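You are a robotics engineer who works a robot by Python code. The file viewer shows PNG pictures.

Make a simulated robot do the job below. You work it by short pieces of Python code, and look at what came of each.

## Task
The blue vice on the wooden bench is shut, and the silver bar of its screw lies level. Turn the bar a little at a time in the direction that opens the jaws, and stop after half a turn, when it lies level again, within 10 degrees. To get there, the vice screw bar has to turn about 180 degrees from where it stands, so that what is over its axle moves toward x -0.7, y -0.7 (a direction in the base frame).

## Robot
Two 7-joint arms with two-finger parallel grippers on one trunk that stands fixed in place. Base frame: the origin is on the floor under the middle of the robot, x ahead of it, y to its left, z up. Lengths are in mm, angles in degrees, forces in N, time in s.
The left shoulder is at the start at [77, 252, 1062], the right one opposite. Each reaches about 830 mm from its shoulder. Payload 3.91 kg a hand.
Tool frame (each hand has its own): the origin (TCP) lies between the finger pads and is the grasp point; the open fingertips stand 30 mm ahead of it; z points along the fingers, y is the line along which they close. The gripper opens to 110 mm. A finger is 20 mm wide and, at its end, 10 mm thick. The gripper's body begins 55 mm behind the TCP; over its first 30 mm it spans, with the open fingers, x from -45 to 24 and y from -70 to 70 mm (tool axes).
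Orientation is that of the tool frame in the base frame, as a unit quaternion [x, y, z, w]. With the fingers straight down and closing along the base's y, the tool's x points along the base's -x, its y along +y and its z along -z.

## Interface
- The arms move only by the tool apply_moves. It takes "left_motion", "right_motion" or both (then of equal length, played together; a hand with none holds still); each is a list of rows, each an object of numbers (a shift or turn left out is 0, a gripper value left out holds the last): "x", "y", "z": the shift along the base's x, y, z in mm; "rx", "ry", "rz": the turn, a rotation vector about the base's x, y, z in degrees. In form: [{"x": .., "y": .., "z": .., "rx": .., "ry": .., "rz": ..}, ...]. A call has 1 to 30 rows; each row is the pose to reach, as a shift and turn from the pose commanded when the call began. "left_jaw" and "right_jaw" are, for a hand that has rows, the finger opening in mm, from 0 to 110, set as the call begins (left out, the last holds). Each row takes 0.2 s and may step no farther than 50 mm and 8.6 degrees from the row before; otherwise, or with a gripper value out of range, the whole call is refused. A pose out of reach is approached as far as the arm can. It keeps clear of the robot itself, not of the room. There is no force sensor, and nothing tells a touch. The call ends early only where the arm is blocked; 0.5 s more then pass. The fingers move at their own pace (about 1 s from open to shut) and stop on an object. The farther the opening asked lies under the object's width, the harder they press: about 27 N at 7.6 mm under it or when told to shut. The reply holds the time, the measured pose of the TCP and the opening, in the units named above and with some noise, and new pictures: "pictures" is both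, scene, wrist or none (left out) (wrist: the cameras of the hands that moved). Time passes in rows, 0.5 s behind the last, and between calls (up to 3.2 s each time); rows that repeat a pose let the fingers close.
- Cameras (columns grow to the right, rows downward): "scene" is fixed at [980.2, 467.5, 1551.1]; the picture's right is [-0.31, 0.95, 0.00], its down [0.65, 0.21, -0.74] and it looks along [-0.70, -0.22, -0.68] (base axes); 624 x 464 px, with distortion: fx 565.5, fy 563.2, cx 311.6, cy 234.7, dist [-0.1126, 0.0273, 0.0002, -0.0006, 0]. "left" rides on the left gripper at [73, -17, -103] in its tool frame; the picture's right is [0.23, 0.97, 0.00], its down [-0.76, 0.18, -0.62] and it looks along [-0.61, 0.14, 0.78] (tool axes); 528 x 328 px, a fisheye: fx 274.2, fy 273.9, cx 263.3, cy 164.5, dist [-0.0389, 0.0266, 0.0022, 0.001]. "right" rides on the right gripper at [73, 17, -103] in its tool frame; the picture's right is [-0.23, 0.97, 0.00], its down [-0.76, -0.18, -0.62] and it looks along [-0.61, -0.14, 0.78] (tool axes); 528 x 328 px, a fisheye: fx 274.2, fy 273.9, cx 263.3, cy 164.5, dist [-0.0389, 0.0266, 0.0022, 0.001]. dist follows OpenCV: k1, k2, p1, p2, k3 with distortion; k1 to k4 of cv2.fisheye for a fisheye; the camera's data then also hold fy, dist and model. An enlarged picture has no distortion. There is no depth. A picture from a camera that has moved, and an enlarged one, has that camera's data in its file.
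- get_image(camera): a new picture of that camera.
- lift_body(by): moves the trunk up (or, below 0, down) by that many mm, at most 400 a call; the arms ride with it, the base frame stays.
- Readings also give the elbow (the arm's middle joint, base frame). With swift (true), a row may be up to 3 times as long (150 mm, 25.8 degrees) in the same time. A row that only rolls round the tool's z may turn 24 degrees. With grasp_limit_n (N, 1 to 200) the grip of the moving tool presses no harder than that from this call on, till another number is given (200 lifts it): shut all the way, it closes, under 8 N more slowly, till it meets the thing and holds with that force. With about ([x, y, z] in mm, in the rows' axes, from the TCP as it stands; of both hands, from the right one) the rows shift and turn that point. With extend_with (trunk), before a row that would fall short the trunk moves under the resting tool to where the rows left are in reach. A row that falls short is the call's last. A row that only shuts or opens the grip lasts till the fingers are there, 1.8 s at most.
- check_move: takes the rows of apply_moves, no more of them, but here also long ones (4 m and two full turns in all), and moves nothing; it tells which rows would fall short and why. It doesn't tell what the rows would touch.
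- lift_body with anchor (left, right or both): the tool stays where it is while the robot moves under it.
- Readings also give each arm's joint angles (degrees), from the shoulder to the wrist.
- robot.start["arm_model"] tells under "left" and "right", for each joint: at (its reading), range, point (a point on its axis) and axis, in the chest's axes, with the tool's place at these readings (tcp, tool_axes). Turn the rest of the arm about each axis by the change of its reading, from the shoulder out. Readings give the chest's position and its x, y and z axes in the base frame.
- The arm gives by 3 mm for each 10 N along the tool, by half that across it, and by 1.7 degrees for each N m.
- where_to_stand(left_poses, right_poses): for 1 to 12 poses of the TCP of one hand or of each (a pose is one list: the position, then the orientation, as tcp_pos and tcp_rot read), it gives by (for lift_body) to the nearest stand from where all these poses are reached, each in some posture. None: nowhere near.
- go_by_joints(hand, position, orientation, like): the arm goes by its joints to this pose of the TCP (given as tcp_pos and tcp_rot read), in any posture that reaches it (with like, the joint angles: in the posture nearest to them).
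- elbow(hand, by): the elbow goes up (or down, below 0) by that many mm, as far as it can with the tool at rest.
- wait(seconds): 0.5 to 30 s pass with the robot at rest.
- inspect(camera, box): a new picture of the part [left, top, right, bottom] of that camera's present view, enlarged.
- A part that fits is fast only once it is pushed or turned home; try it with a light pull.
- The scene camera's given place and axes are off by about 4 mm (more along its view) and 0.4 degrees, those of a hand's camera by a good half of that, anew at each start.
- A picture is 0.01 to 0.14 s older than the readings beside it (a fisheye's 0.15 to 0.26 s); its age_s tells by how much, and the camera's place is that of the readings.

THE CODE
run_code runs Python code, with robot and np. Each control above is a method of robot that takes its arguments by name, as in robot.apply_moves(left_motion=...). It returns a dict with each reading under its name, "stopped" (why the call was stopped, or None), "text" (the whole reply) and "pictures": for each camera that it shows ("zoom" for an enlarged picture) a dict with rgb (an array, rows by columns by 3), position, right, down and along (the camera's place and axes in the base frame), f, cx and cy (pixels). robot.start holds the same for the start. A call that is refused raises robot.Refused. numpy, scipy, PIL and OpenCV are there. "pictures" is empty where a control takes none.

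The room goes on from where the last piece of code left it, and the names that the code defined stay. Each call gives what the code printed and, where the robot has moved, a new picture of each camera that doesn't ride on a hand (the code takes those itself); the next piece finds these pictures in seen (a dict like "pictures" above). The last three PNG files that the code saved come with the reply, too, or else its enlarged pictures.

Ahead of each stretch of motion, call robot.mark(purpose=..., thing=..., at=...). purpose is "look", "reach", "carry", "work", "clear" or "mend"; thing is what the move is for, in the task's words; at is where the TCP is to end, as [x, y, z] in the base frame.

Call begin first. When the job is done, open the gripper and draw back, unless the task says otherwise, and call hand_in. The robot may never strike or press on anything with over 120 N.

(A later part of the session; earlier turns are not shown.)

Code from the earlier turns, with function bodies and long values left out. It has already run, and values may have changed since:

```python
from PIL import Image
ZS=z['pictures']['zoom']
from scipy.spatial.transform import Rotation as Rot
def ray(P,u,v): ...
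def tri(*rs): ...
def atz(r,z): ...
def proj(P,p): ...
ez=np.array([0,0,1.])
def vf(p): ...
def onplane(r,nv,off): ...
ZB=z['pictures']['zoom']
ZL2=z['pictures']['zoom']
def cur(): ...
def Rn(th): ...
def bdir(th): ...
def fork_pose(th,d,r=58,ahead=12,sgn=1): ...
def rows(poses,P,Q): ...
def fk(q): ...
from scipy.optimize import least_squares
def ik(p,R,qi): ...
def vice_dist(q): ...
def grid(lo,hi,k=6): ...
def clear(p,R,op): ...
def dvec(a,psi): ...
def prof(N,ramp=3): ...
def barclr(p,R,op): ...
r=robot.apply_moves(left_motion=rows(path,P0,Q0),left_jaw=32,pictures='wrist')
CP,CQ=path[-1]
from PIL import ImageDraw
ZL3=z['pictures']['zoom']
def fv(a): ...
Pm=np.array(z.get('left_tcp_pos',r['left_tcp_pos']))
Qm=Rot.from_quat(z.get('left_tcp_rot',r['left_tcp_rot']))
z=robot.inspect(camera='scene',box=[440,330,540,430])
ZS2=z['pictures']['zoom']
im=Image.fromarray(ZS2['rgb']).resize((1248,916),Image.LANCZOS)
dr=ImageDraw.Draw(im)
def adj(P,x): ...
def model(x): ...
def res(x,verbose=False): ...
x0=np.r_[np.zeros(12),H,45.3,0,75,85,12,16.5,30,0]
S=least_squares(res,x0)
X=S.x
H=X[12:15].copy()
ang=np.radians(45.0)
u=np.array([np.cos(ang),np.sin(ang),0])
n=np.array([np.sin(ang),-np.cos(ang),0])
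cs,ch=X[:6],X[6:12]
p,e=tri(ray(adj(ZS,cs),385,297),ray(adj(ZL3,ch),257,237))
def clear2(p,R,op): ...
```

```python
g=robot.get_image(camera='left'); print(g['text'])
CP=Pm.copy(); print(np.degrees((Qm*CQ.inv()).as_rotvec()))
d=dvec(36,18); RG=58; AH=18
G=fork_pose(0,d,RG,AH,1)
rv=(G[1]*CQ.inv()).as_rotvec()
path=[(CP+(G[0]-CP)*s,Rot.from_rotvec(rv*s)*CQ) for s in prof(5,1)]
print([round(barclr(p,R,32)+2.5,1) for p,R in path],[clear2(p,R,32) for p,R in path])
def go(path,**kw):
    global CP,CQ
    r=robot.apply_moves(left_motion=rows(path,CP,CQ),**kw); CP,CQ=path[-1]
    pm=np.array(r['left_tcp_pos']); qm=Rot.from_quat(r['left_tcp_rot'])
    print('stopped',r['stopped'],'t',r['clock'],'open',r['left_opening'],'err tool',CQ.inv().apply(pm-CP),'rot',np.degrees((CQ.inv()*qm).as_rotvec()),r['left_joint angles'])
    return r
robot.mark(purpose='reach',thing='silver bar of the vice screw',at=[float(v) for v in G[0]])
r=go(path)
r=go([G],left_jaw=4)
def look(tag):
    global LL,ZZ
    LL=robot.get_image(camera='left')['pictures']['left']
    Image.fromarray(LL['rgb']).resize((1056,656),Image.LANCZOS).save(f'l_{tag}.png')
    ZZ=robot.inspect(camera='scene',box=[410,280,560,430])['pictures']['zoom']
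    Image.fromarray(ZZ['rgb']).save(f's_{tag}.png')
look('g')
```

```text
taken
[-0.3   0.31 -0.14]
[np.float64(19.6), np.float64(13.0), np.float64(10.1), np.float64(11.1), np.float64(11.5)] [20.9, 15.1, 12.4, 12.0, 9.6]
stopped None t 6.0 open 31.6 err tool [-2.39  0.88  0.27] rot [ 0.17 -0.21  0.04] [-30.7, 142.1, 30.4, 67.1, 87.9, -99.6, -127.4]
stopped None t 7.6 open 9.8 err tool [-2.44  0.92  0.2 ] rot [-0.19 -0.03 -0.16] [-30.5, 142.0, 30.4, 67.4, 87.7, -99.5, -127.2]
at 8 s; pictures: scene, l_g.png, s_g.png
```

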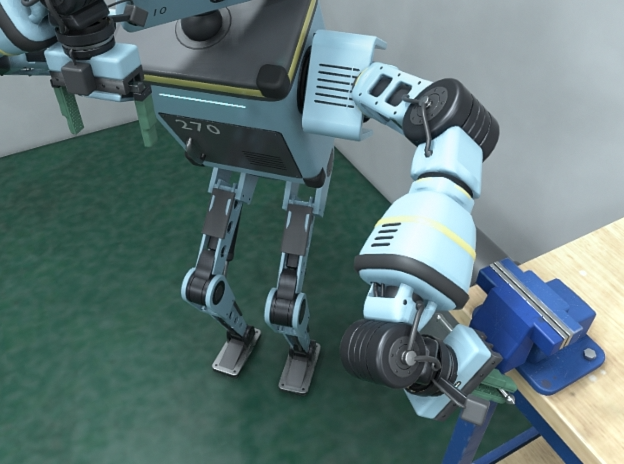

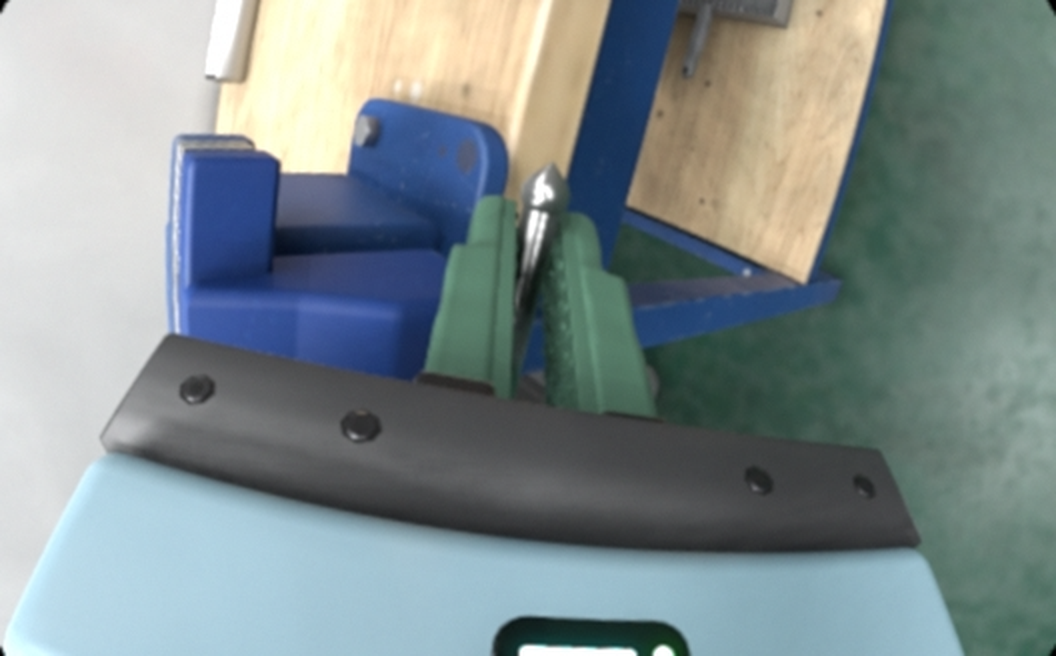

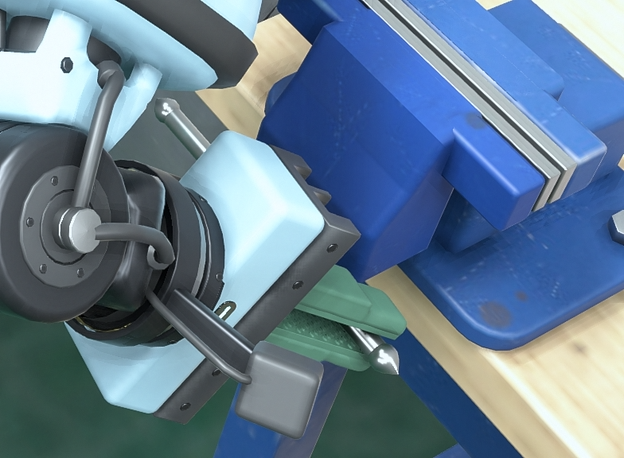

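```python
CP=CP+np.array([-1.35,-1.23,-1.78])   # pose really commanded
off=CP-G[0]
def arc(t0,t1,N,off=np.zeros(3)):
    out=[]
    for s in prof(N,1):
        p,R=fork_pose(t0+(t1-t0)*s,d,RG,AH,1); out.append((p+off*max(0,1-2.5*s),R))
    return out
path=arc(0,45,10,off)
robot.mark(purpose='work',thing='silver bar of the vice screw',at=[float(v) for v in path[-1][0]])
r=go(path); look('45')
def bar_from(P,c,uv,noff=0):
    q=vf(onplane(ray(adj(P,c),*uv),n,noff)); return np.degrees(np.arctan2(q[2],q[0])),np.hypot(q[0],q[2])
print('pred knob',proj(adj(LL,ch),H+bdir(45)*75.5)*2,proj(adj(ZZ,cs),H+bdir(45)*75.5),proj(adj(ZZ,cs),H-bdir(45)*75.5))
```

```text
stopped None t 9.9 open 10.1 err tool [ 0.41  0.94 -1.28] rot [-0.11 -0.11  0.87] [-24.4, 141.2, 30.5, 71.9, 87.9, -103.6, -93.1]
pred knob [542.36 209.06] [377.59 245.34] [177.5  208.82]
at 10 s; pictures: scene, l_45.png, s_45.png
```

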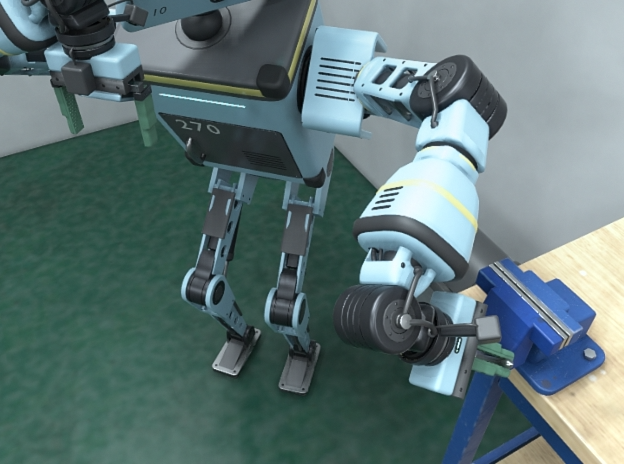

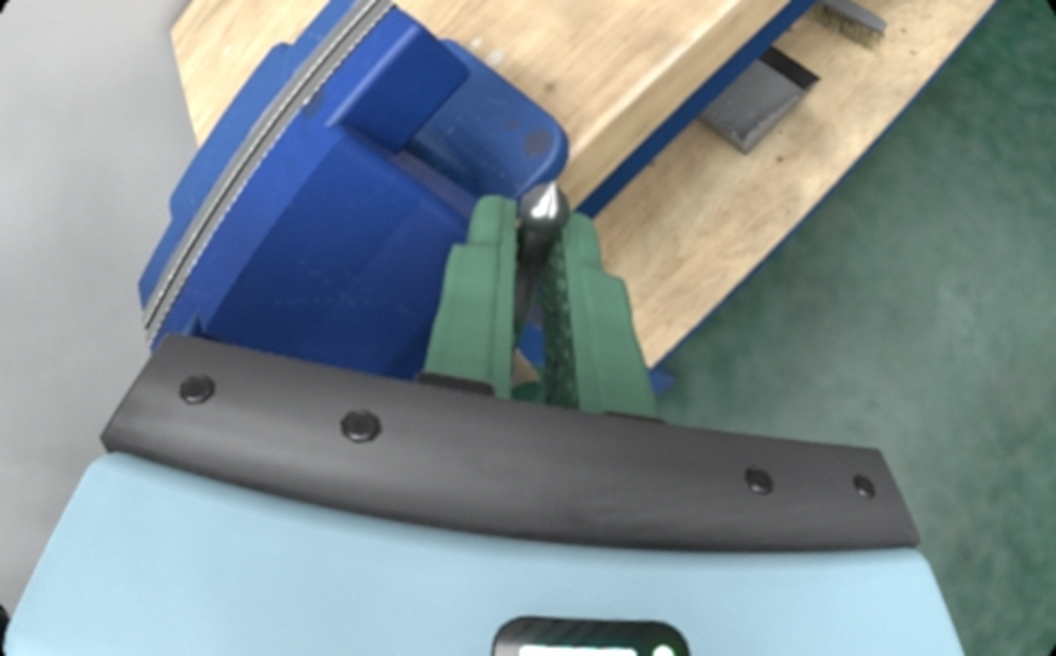

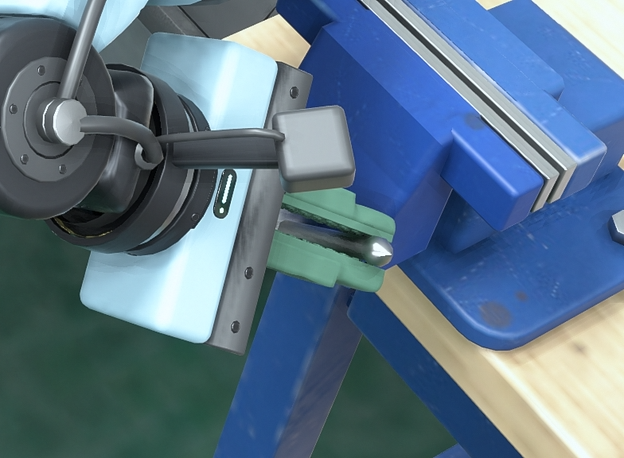

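```python
path=arc(45,90,9)
robot.mark(purpose='work',thing='silver bar of the vice screw',at=[float(v) for v in path[-1][0]])
r=go(path)
e=np.linalg.norm(np.array(r['left_tcp_pos'])-CP)
if r['stopped'] is None and e<5 and 7<r['left_opening']<15:
    path=arc(90,135,9)
    robot.mark(purpose='work',thing='silver bar of the vice screw',at=[float(v) for v in path[-1][0]])
    r=go(path)
look('135')
print('pred knob',proj(adj(LL,ch),H+bdir(135)*75.5)*2,proj(adj(ZZ,cs),H+bdir(135)*75.5),proj(adj(ZZ,cs),H-bdir(135)*75.5))
```

```text
stopped None t 12.1 open 9.4 err tool [-2.02 -0.67 -3.76] rot [ 0.08 -0.07  1.  ] [-18.6, 138.6, 32.1, 83.2, 88.7, -109.2, -42.9]
stopped None t 14.3 open 9.5 err tool [-1.8  -0.6  -2.67] rot [ 0.76 -0.51  0.64] [-16.7, 136.7, 32.3, 93.4, 91.3, -110.0, 22.7]
pred knob [551.5  228.21] [213.9   68.07] [321.92 382.11]
at 14 s; pictures: scene, l_135.png, s_135.png
```

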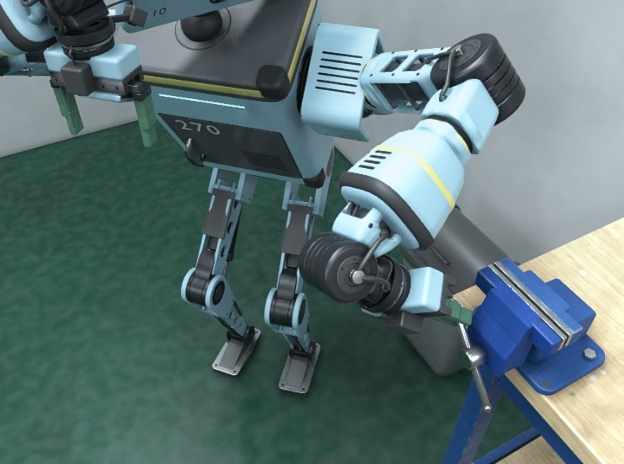

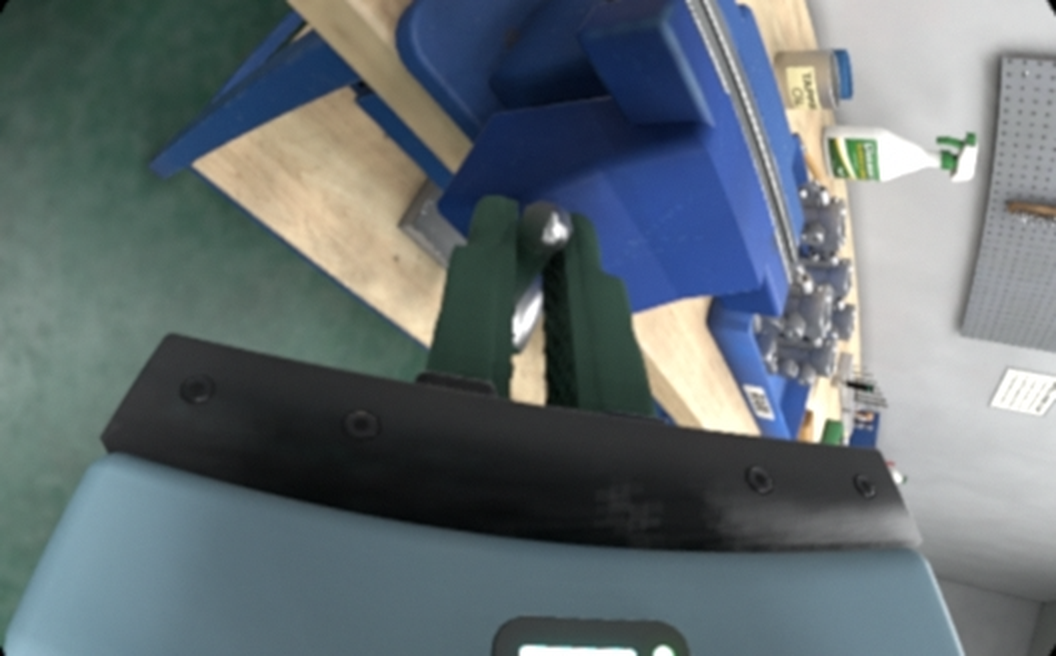

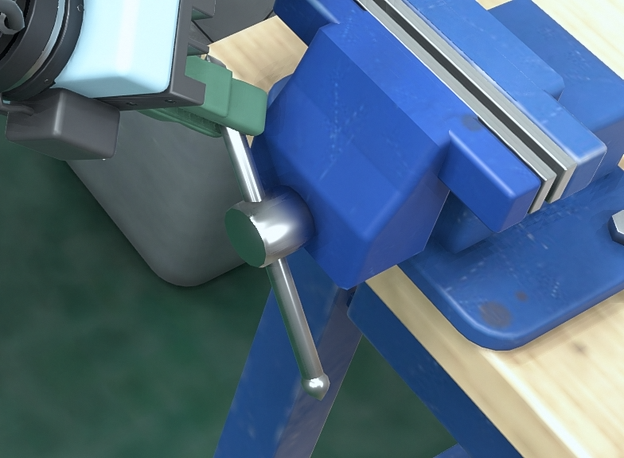

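```python
print([ (k,bar_from(ZZ,cs,(316,385),k)) for k in (0,1,2,3)])
path=[(p+n*2.5*s,R) for (p,R),s in zip(arc(135,180.5,10),prof(10,1))]
robot.mark(purpose='work',thing='silver bar of the vice screw',at=[float(v) for v in path[-1][0]])
r=go(path); look('180')
print('pred knob',proj(adj(ZZ,cs),H+n*2.5+u*75.5),proj(adj(ZZ,cs),H+n*2.5-u*75.5),proj(adj(ZZ,cs),H+n*(2.5+10.3)))
```

```text
[(0, (np.float64(-49.192622324930184), np.float64(78.30967484438501))), (1, (np.float64(-48.0002280258275), np.float64(77.40344211267384))), (2, (np.float64(-46.78012514018156), np.float64(76.53151865782011))), (3, (np.float64(-45.53248161634327), np.float64(75.6950901035195)))]
stopped None t 16.7 open 10.1 err tool [-0.09  0.88 -1.83] rot [0.22 0.23 0.92] [-21.1, 136.6, 32.5, 97.1, 91.0, -107.8, 73.6]
pred knob [379.44 360.42] [162.24 111.11] [245.5  236.36]
at 17 s; pictures: scene, l_180.png, s_180.png
```

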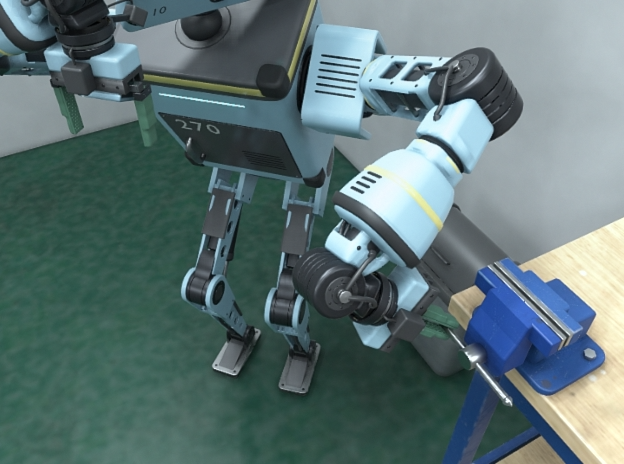

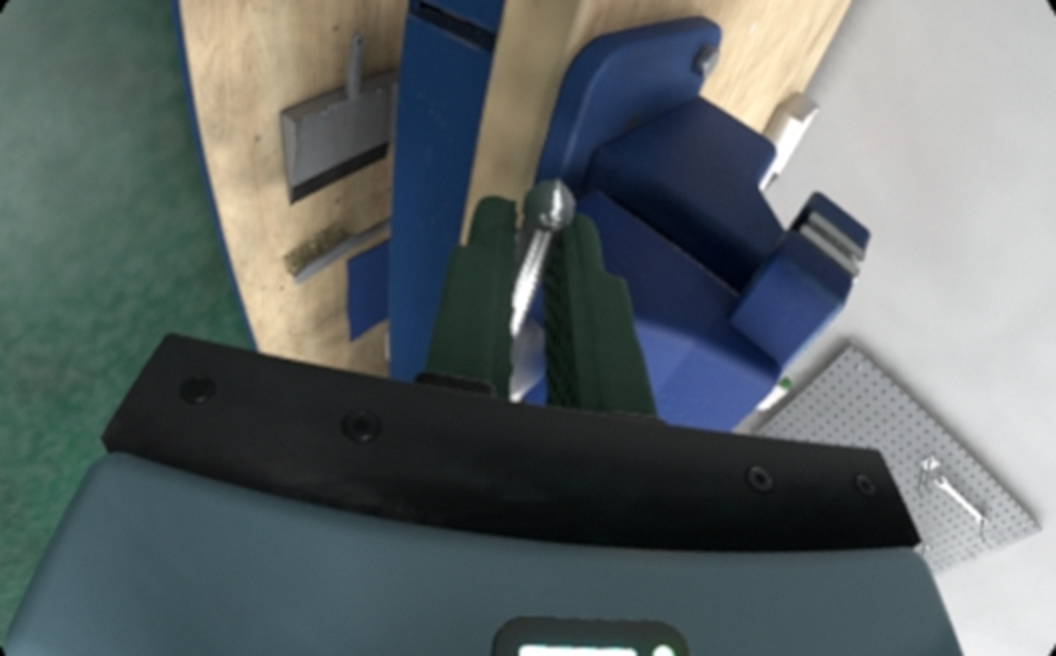

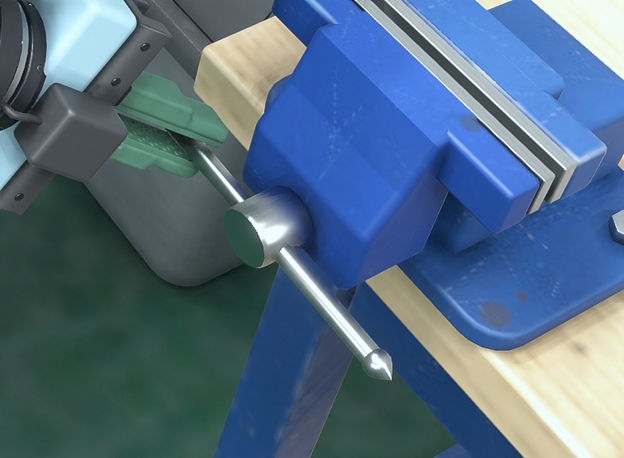

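```python
print([ (k,bar_from(ZZ,cs,(377,363),k)) for k in (2.5,3,3.5)], clear2(CP-n*3,CQ,28))
end=CP-d*90+ez*25
path=[(CP-d*90*s+ez*25*s**3,CQ) for s in prof(7,2)]
print(robot.check_move(left_motion=rows(path,CP,CQ))['text'])
robot.mark(purpose='clear',thing='silver bar of the vice screw',at=[float(v) for v in end])
r=go([(CP,CQ)],left_jaw=30)
r=go(path)
ZE=robot.inspect(camera='scene',box=[425,300,535,415])['pictures']['zoom']; Image.fromarray(ZE['rgb']).save('ze.png')
ZF=robot.inspect(camera='scene',box=[410,240,624,420])['pictures']['zoom']; Image.fromarray(ZF['rgb']).save('zf.png')
LL=robot.get_image(camera='left')['pictures']['left']; Image.fromarray(LL['rgb']).resize((1056,656),Image.LANCZOS).save('l_end.png')
print(r['text'])
```

```text
[(2.5, (np.float64(-2.186018296130565), np.float64(74.99843343190253))), (3, (np.float64(-1.562721246631138), np.float64(75.2511799373964))), (3.5, (np.float64(-0.943669810743906), np.float64(75.51277171352581)))] 8.5
every row is in reach
stopped None t 17.4 open 29.8 err tool [-1.75  0.23 -0.9 ] rot [-0.09  0.12  0.16] [-21.3, 136.7, 32.4, 96.6, 90.8, -107.9, 74.1]
stopped None t 19.2 open 29.8 err tool [-0.23 -1.31 -1.51] rot [-0.13  0.17  0.03] [-18.6, 146.8, 38.3, 89.0, 99.6, -115.3, 71.0]
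clock: 19.2
left_tcp_pos: [500.5, 414.2, 1015.2]
left_tcp_rot: [-0.292, 0.841, 0.45, -0.064]
left_opening: 29.8
left_joint angles: [-18.6, 146.8, 38.3, 89.0, 99.6, -115.3, 71.0]
left_elbow: [313.9, 415.8, 1226.8]
right_tcp_pos: [431.8, 0.2, 1159.7]
right_tcp_rot: [-0.001, 1.0, -0.001, 0.0]
right_opening: 110.2
right_joint angles: [146.9, 8.0, -70.5, 82.4, 113.5, -114.2, 83.8]
right_elbow: [377.8, -269.4, 1208.6]
left joints allow a turn about the tool's z of: [240.0, -100.0]
trunk travel left (down, up): [-325.0, 189.0]
chest position: [59.5, 0.7, 1074.4]
chest axes: [[0.8467, 0.0, -0.532], [0.0, 1.0, 0.0], [0.532, 0.0, 0.8467]]
at 19 s; pictures: scene, ze.png, zf.png, l_end.png
```

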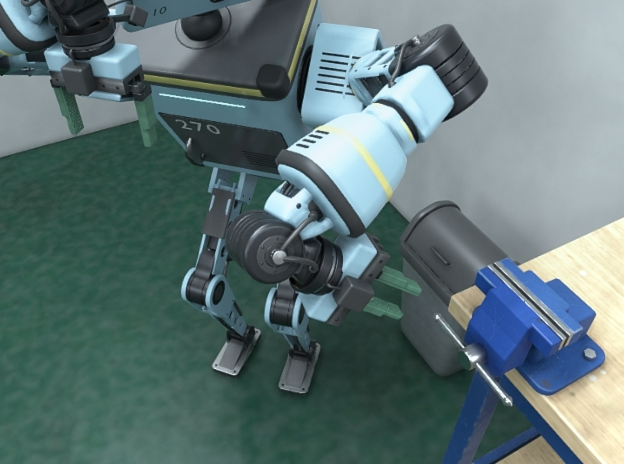

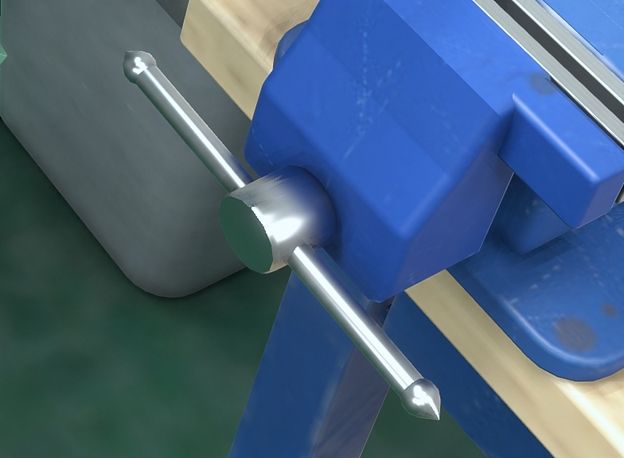

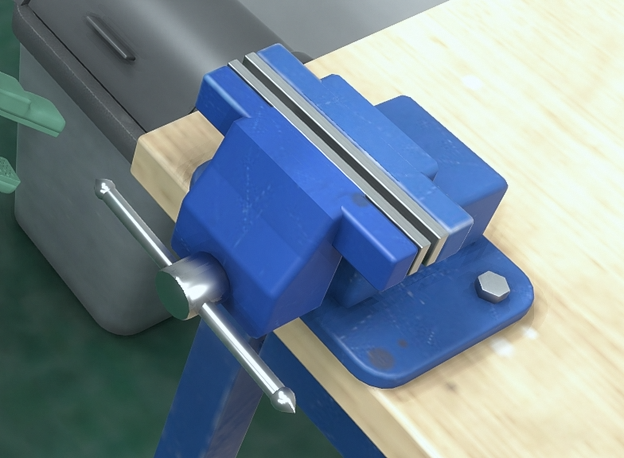

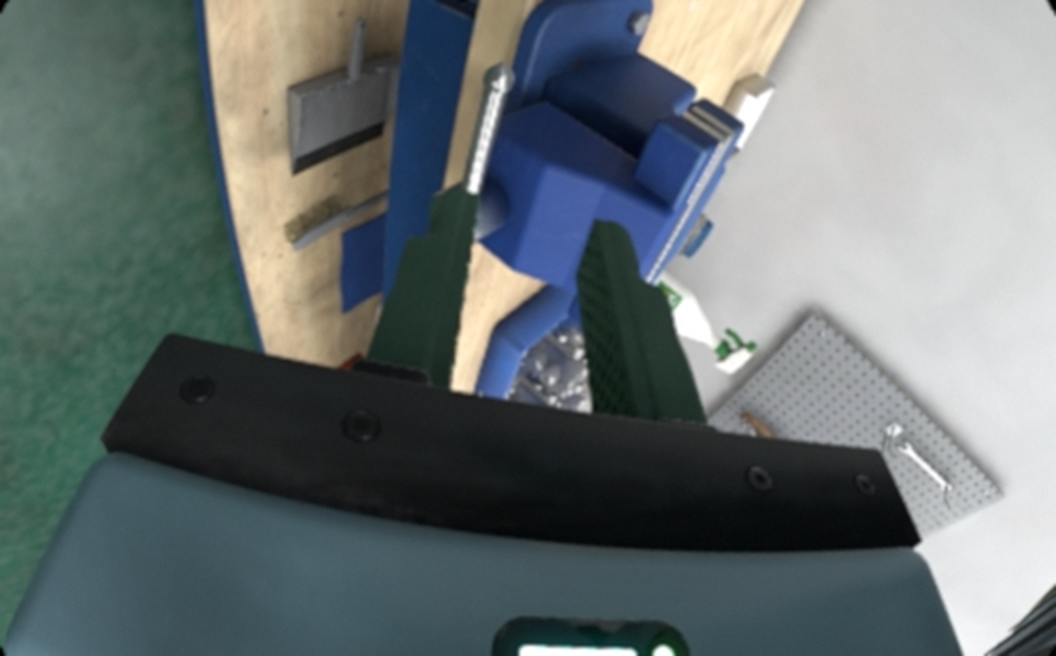

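```python
def tilt(P,a,b,k):
    A_=vf(onplane(ray(adj(P,cs),*a),n,k));B_=vf(onplane(ray(adj(P,cs),*b),n,k)); v=B_-A_
    return np.degrees(np.arctan2(v[2],v[0])),(A_+B_)/2,np.linalg.norm(v)
print('start',tilt(ZS,(145,67),(430,391),0))
print('end',tilt(ZE,(139,67),(421,398),3))
```

```text
start (np.float64(0.3077050797024698), array([ 0.23, -0.  , -0.09]), np.float64(150.922531946186))
end (np.float64(-1.1323179666331167), array([ 0.14,  3.  , -0.32]), np.float64(150.84510870699947))
at 19 s; pictures: none, as the robot has not moved
```

Request:
hand_in()

```text
Handed in.
```

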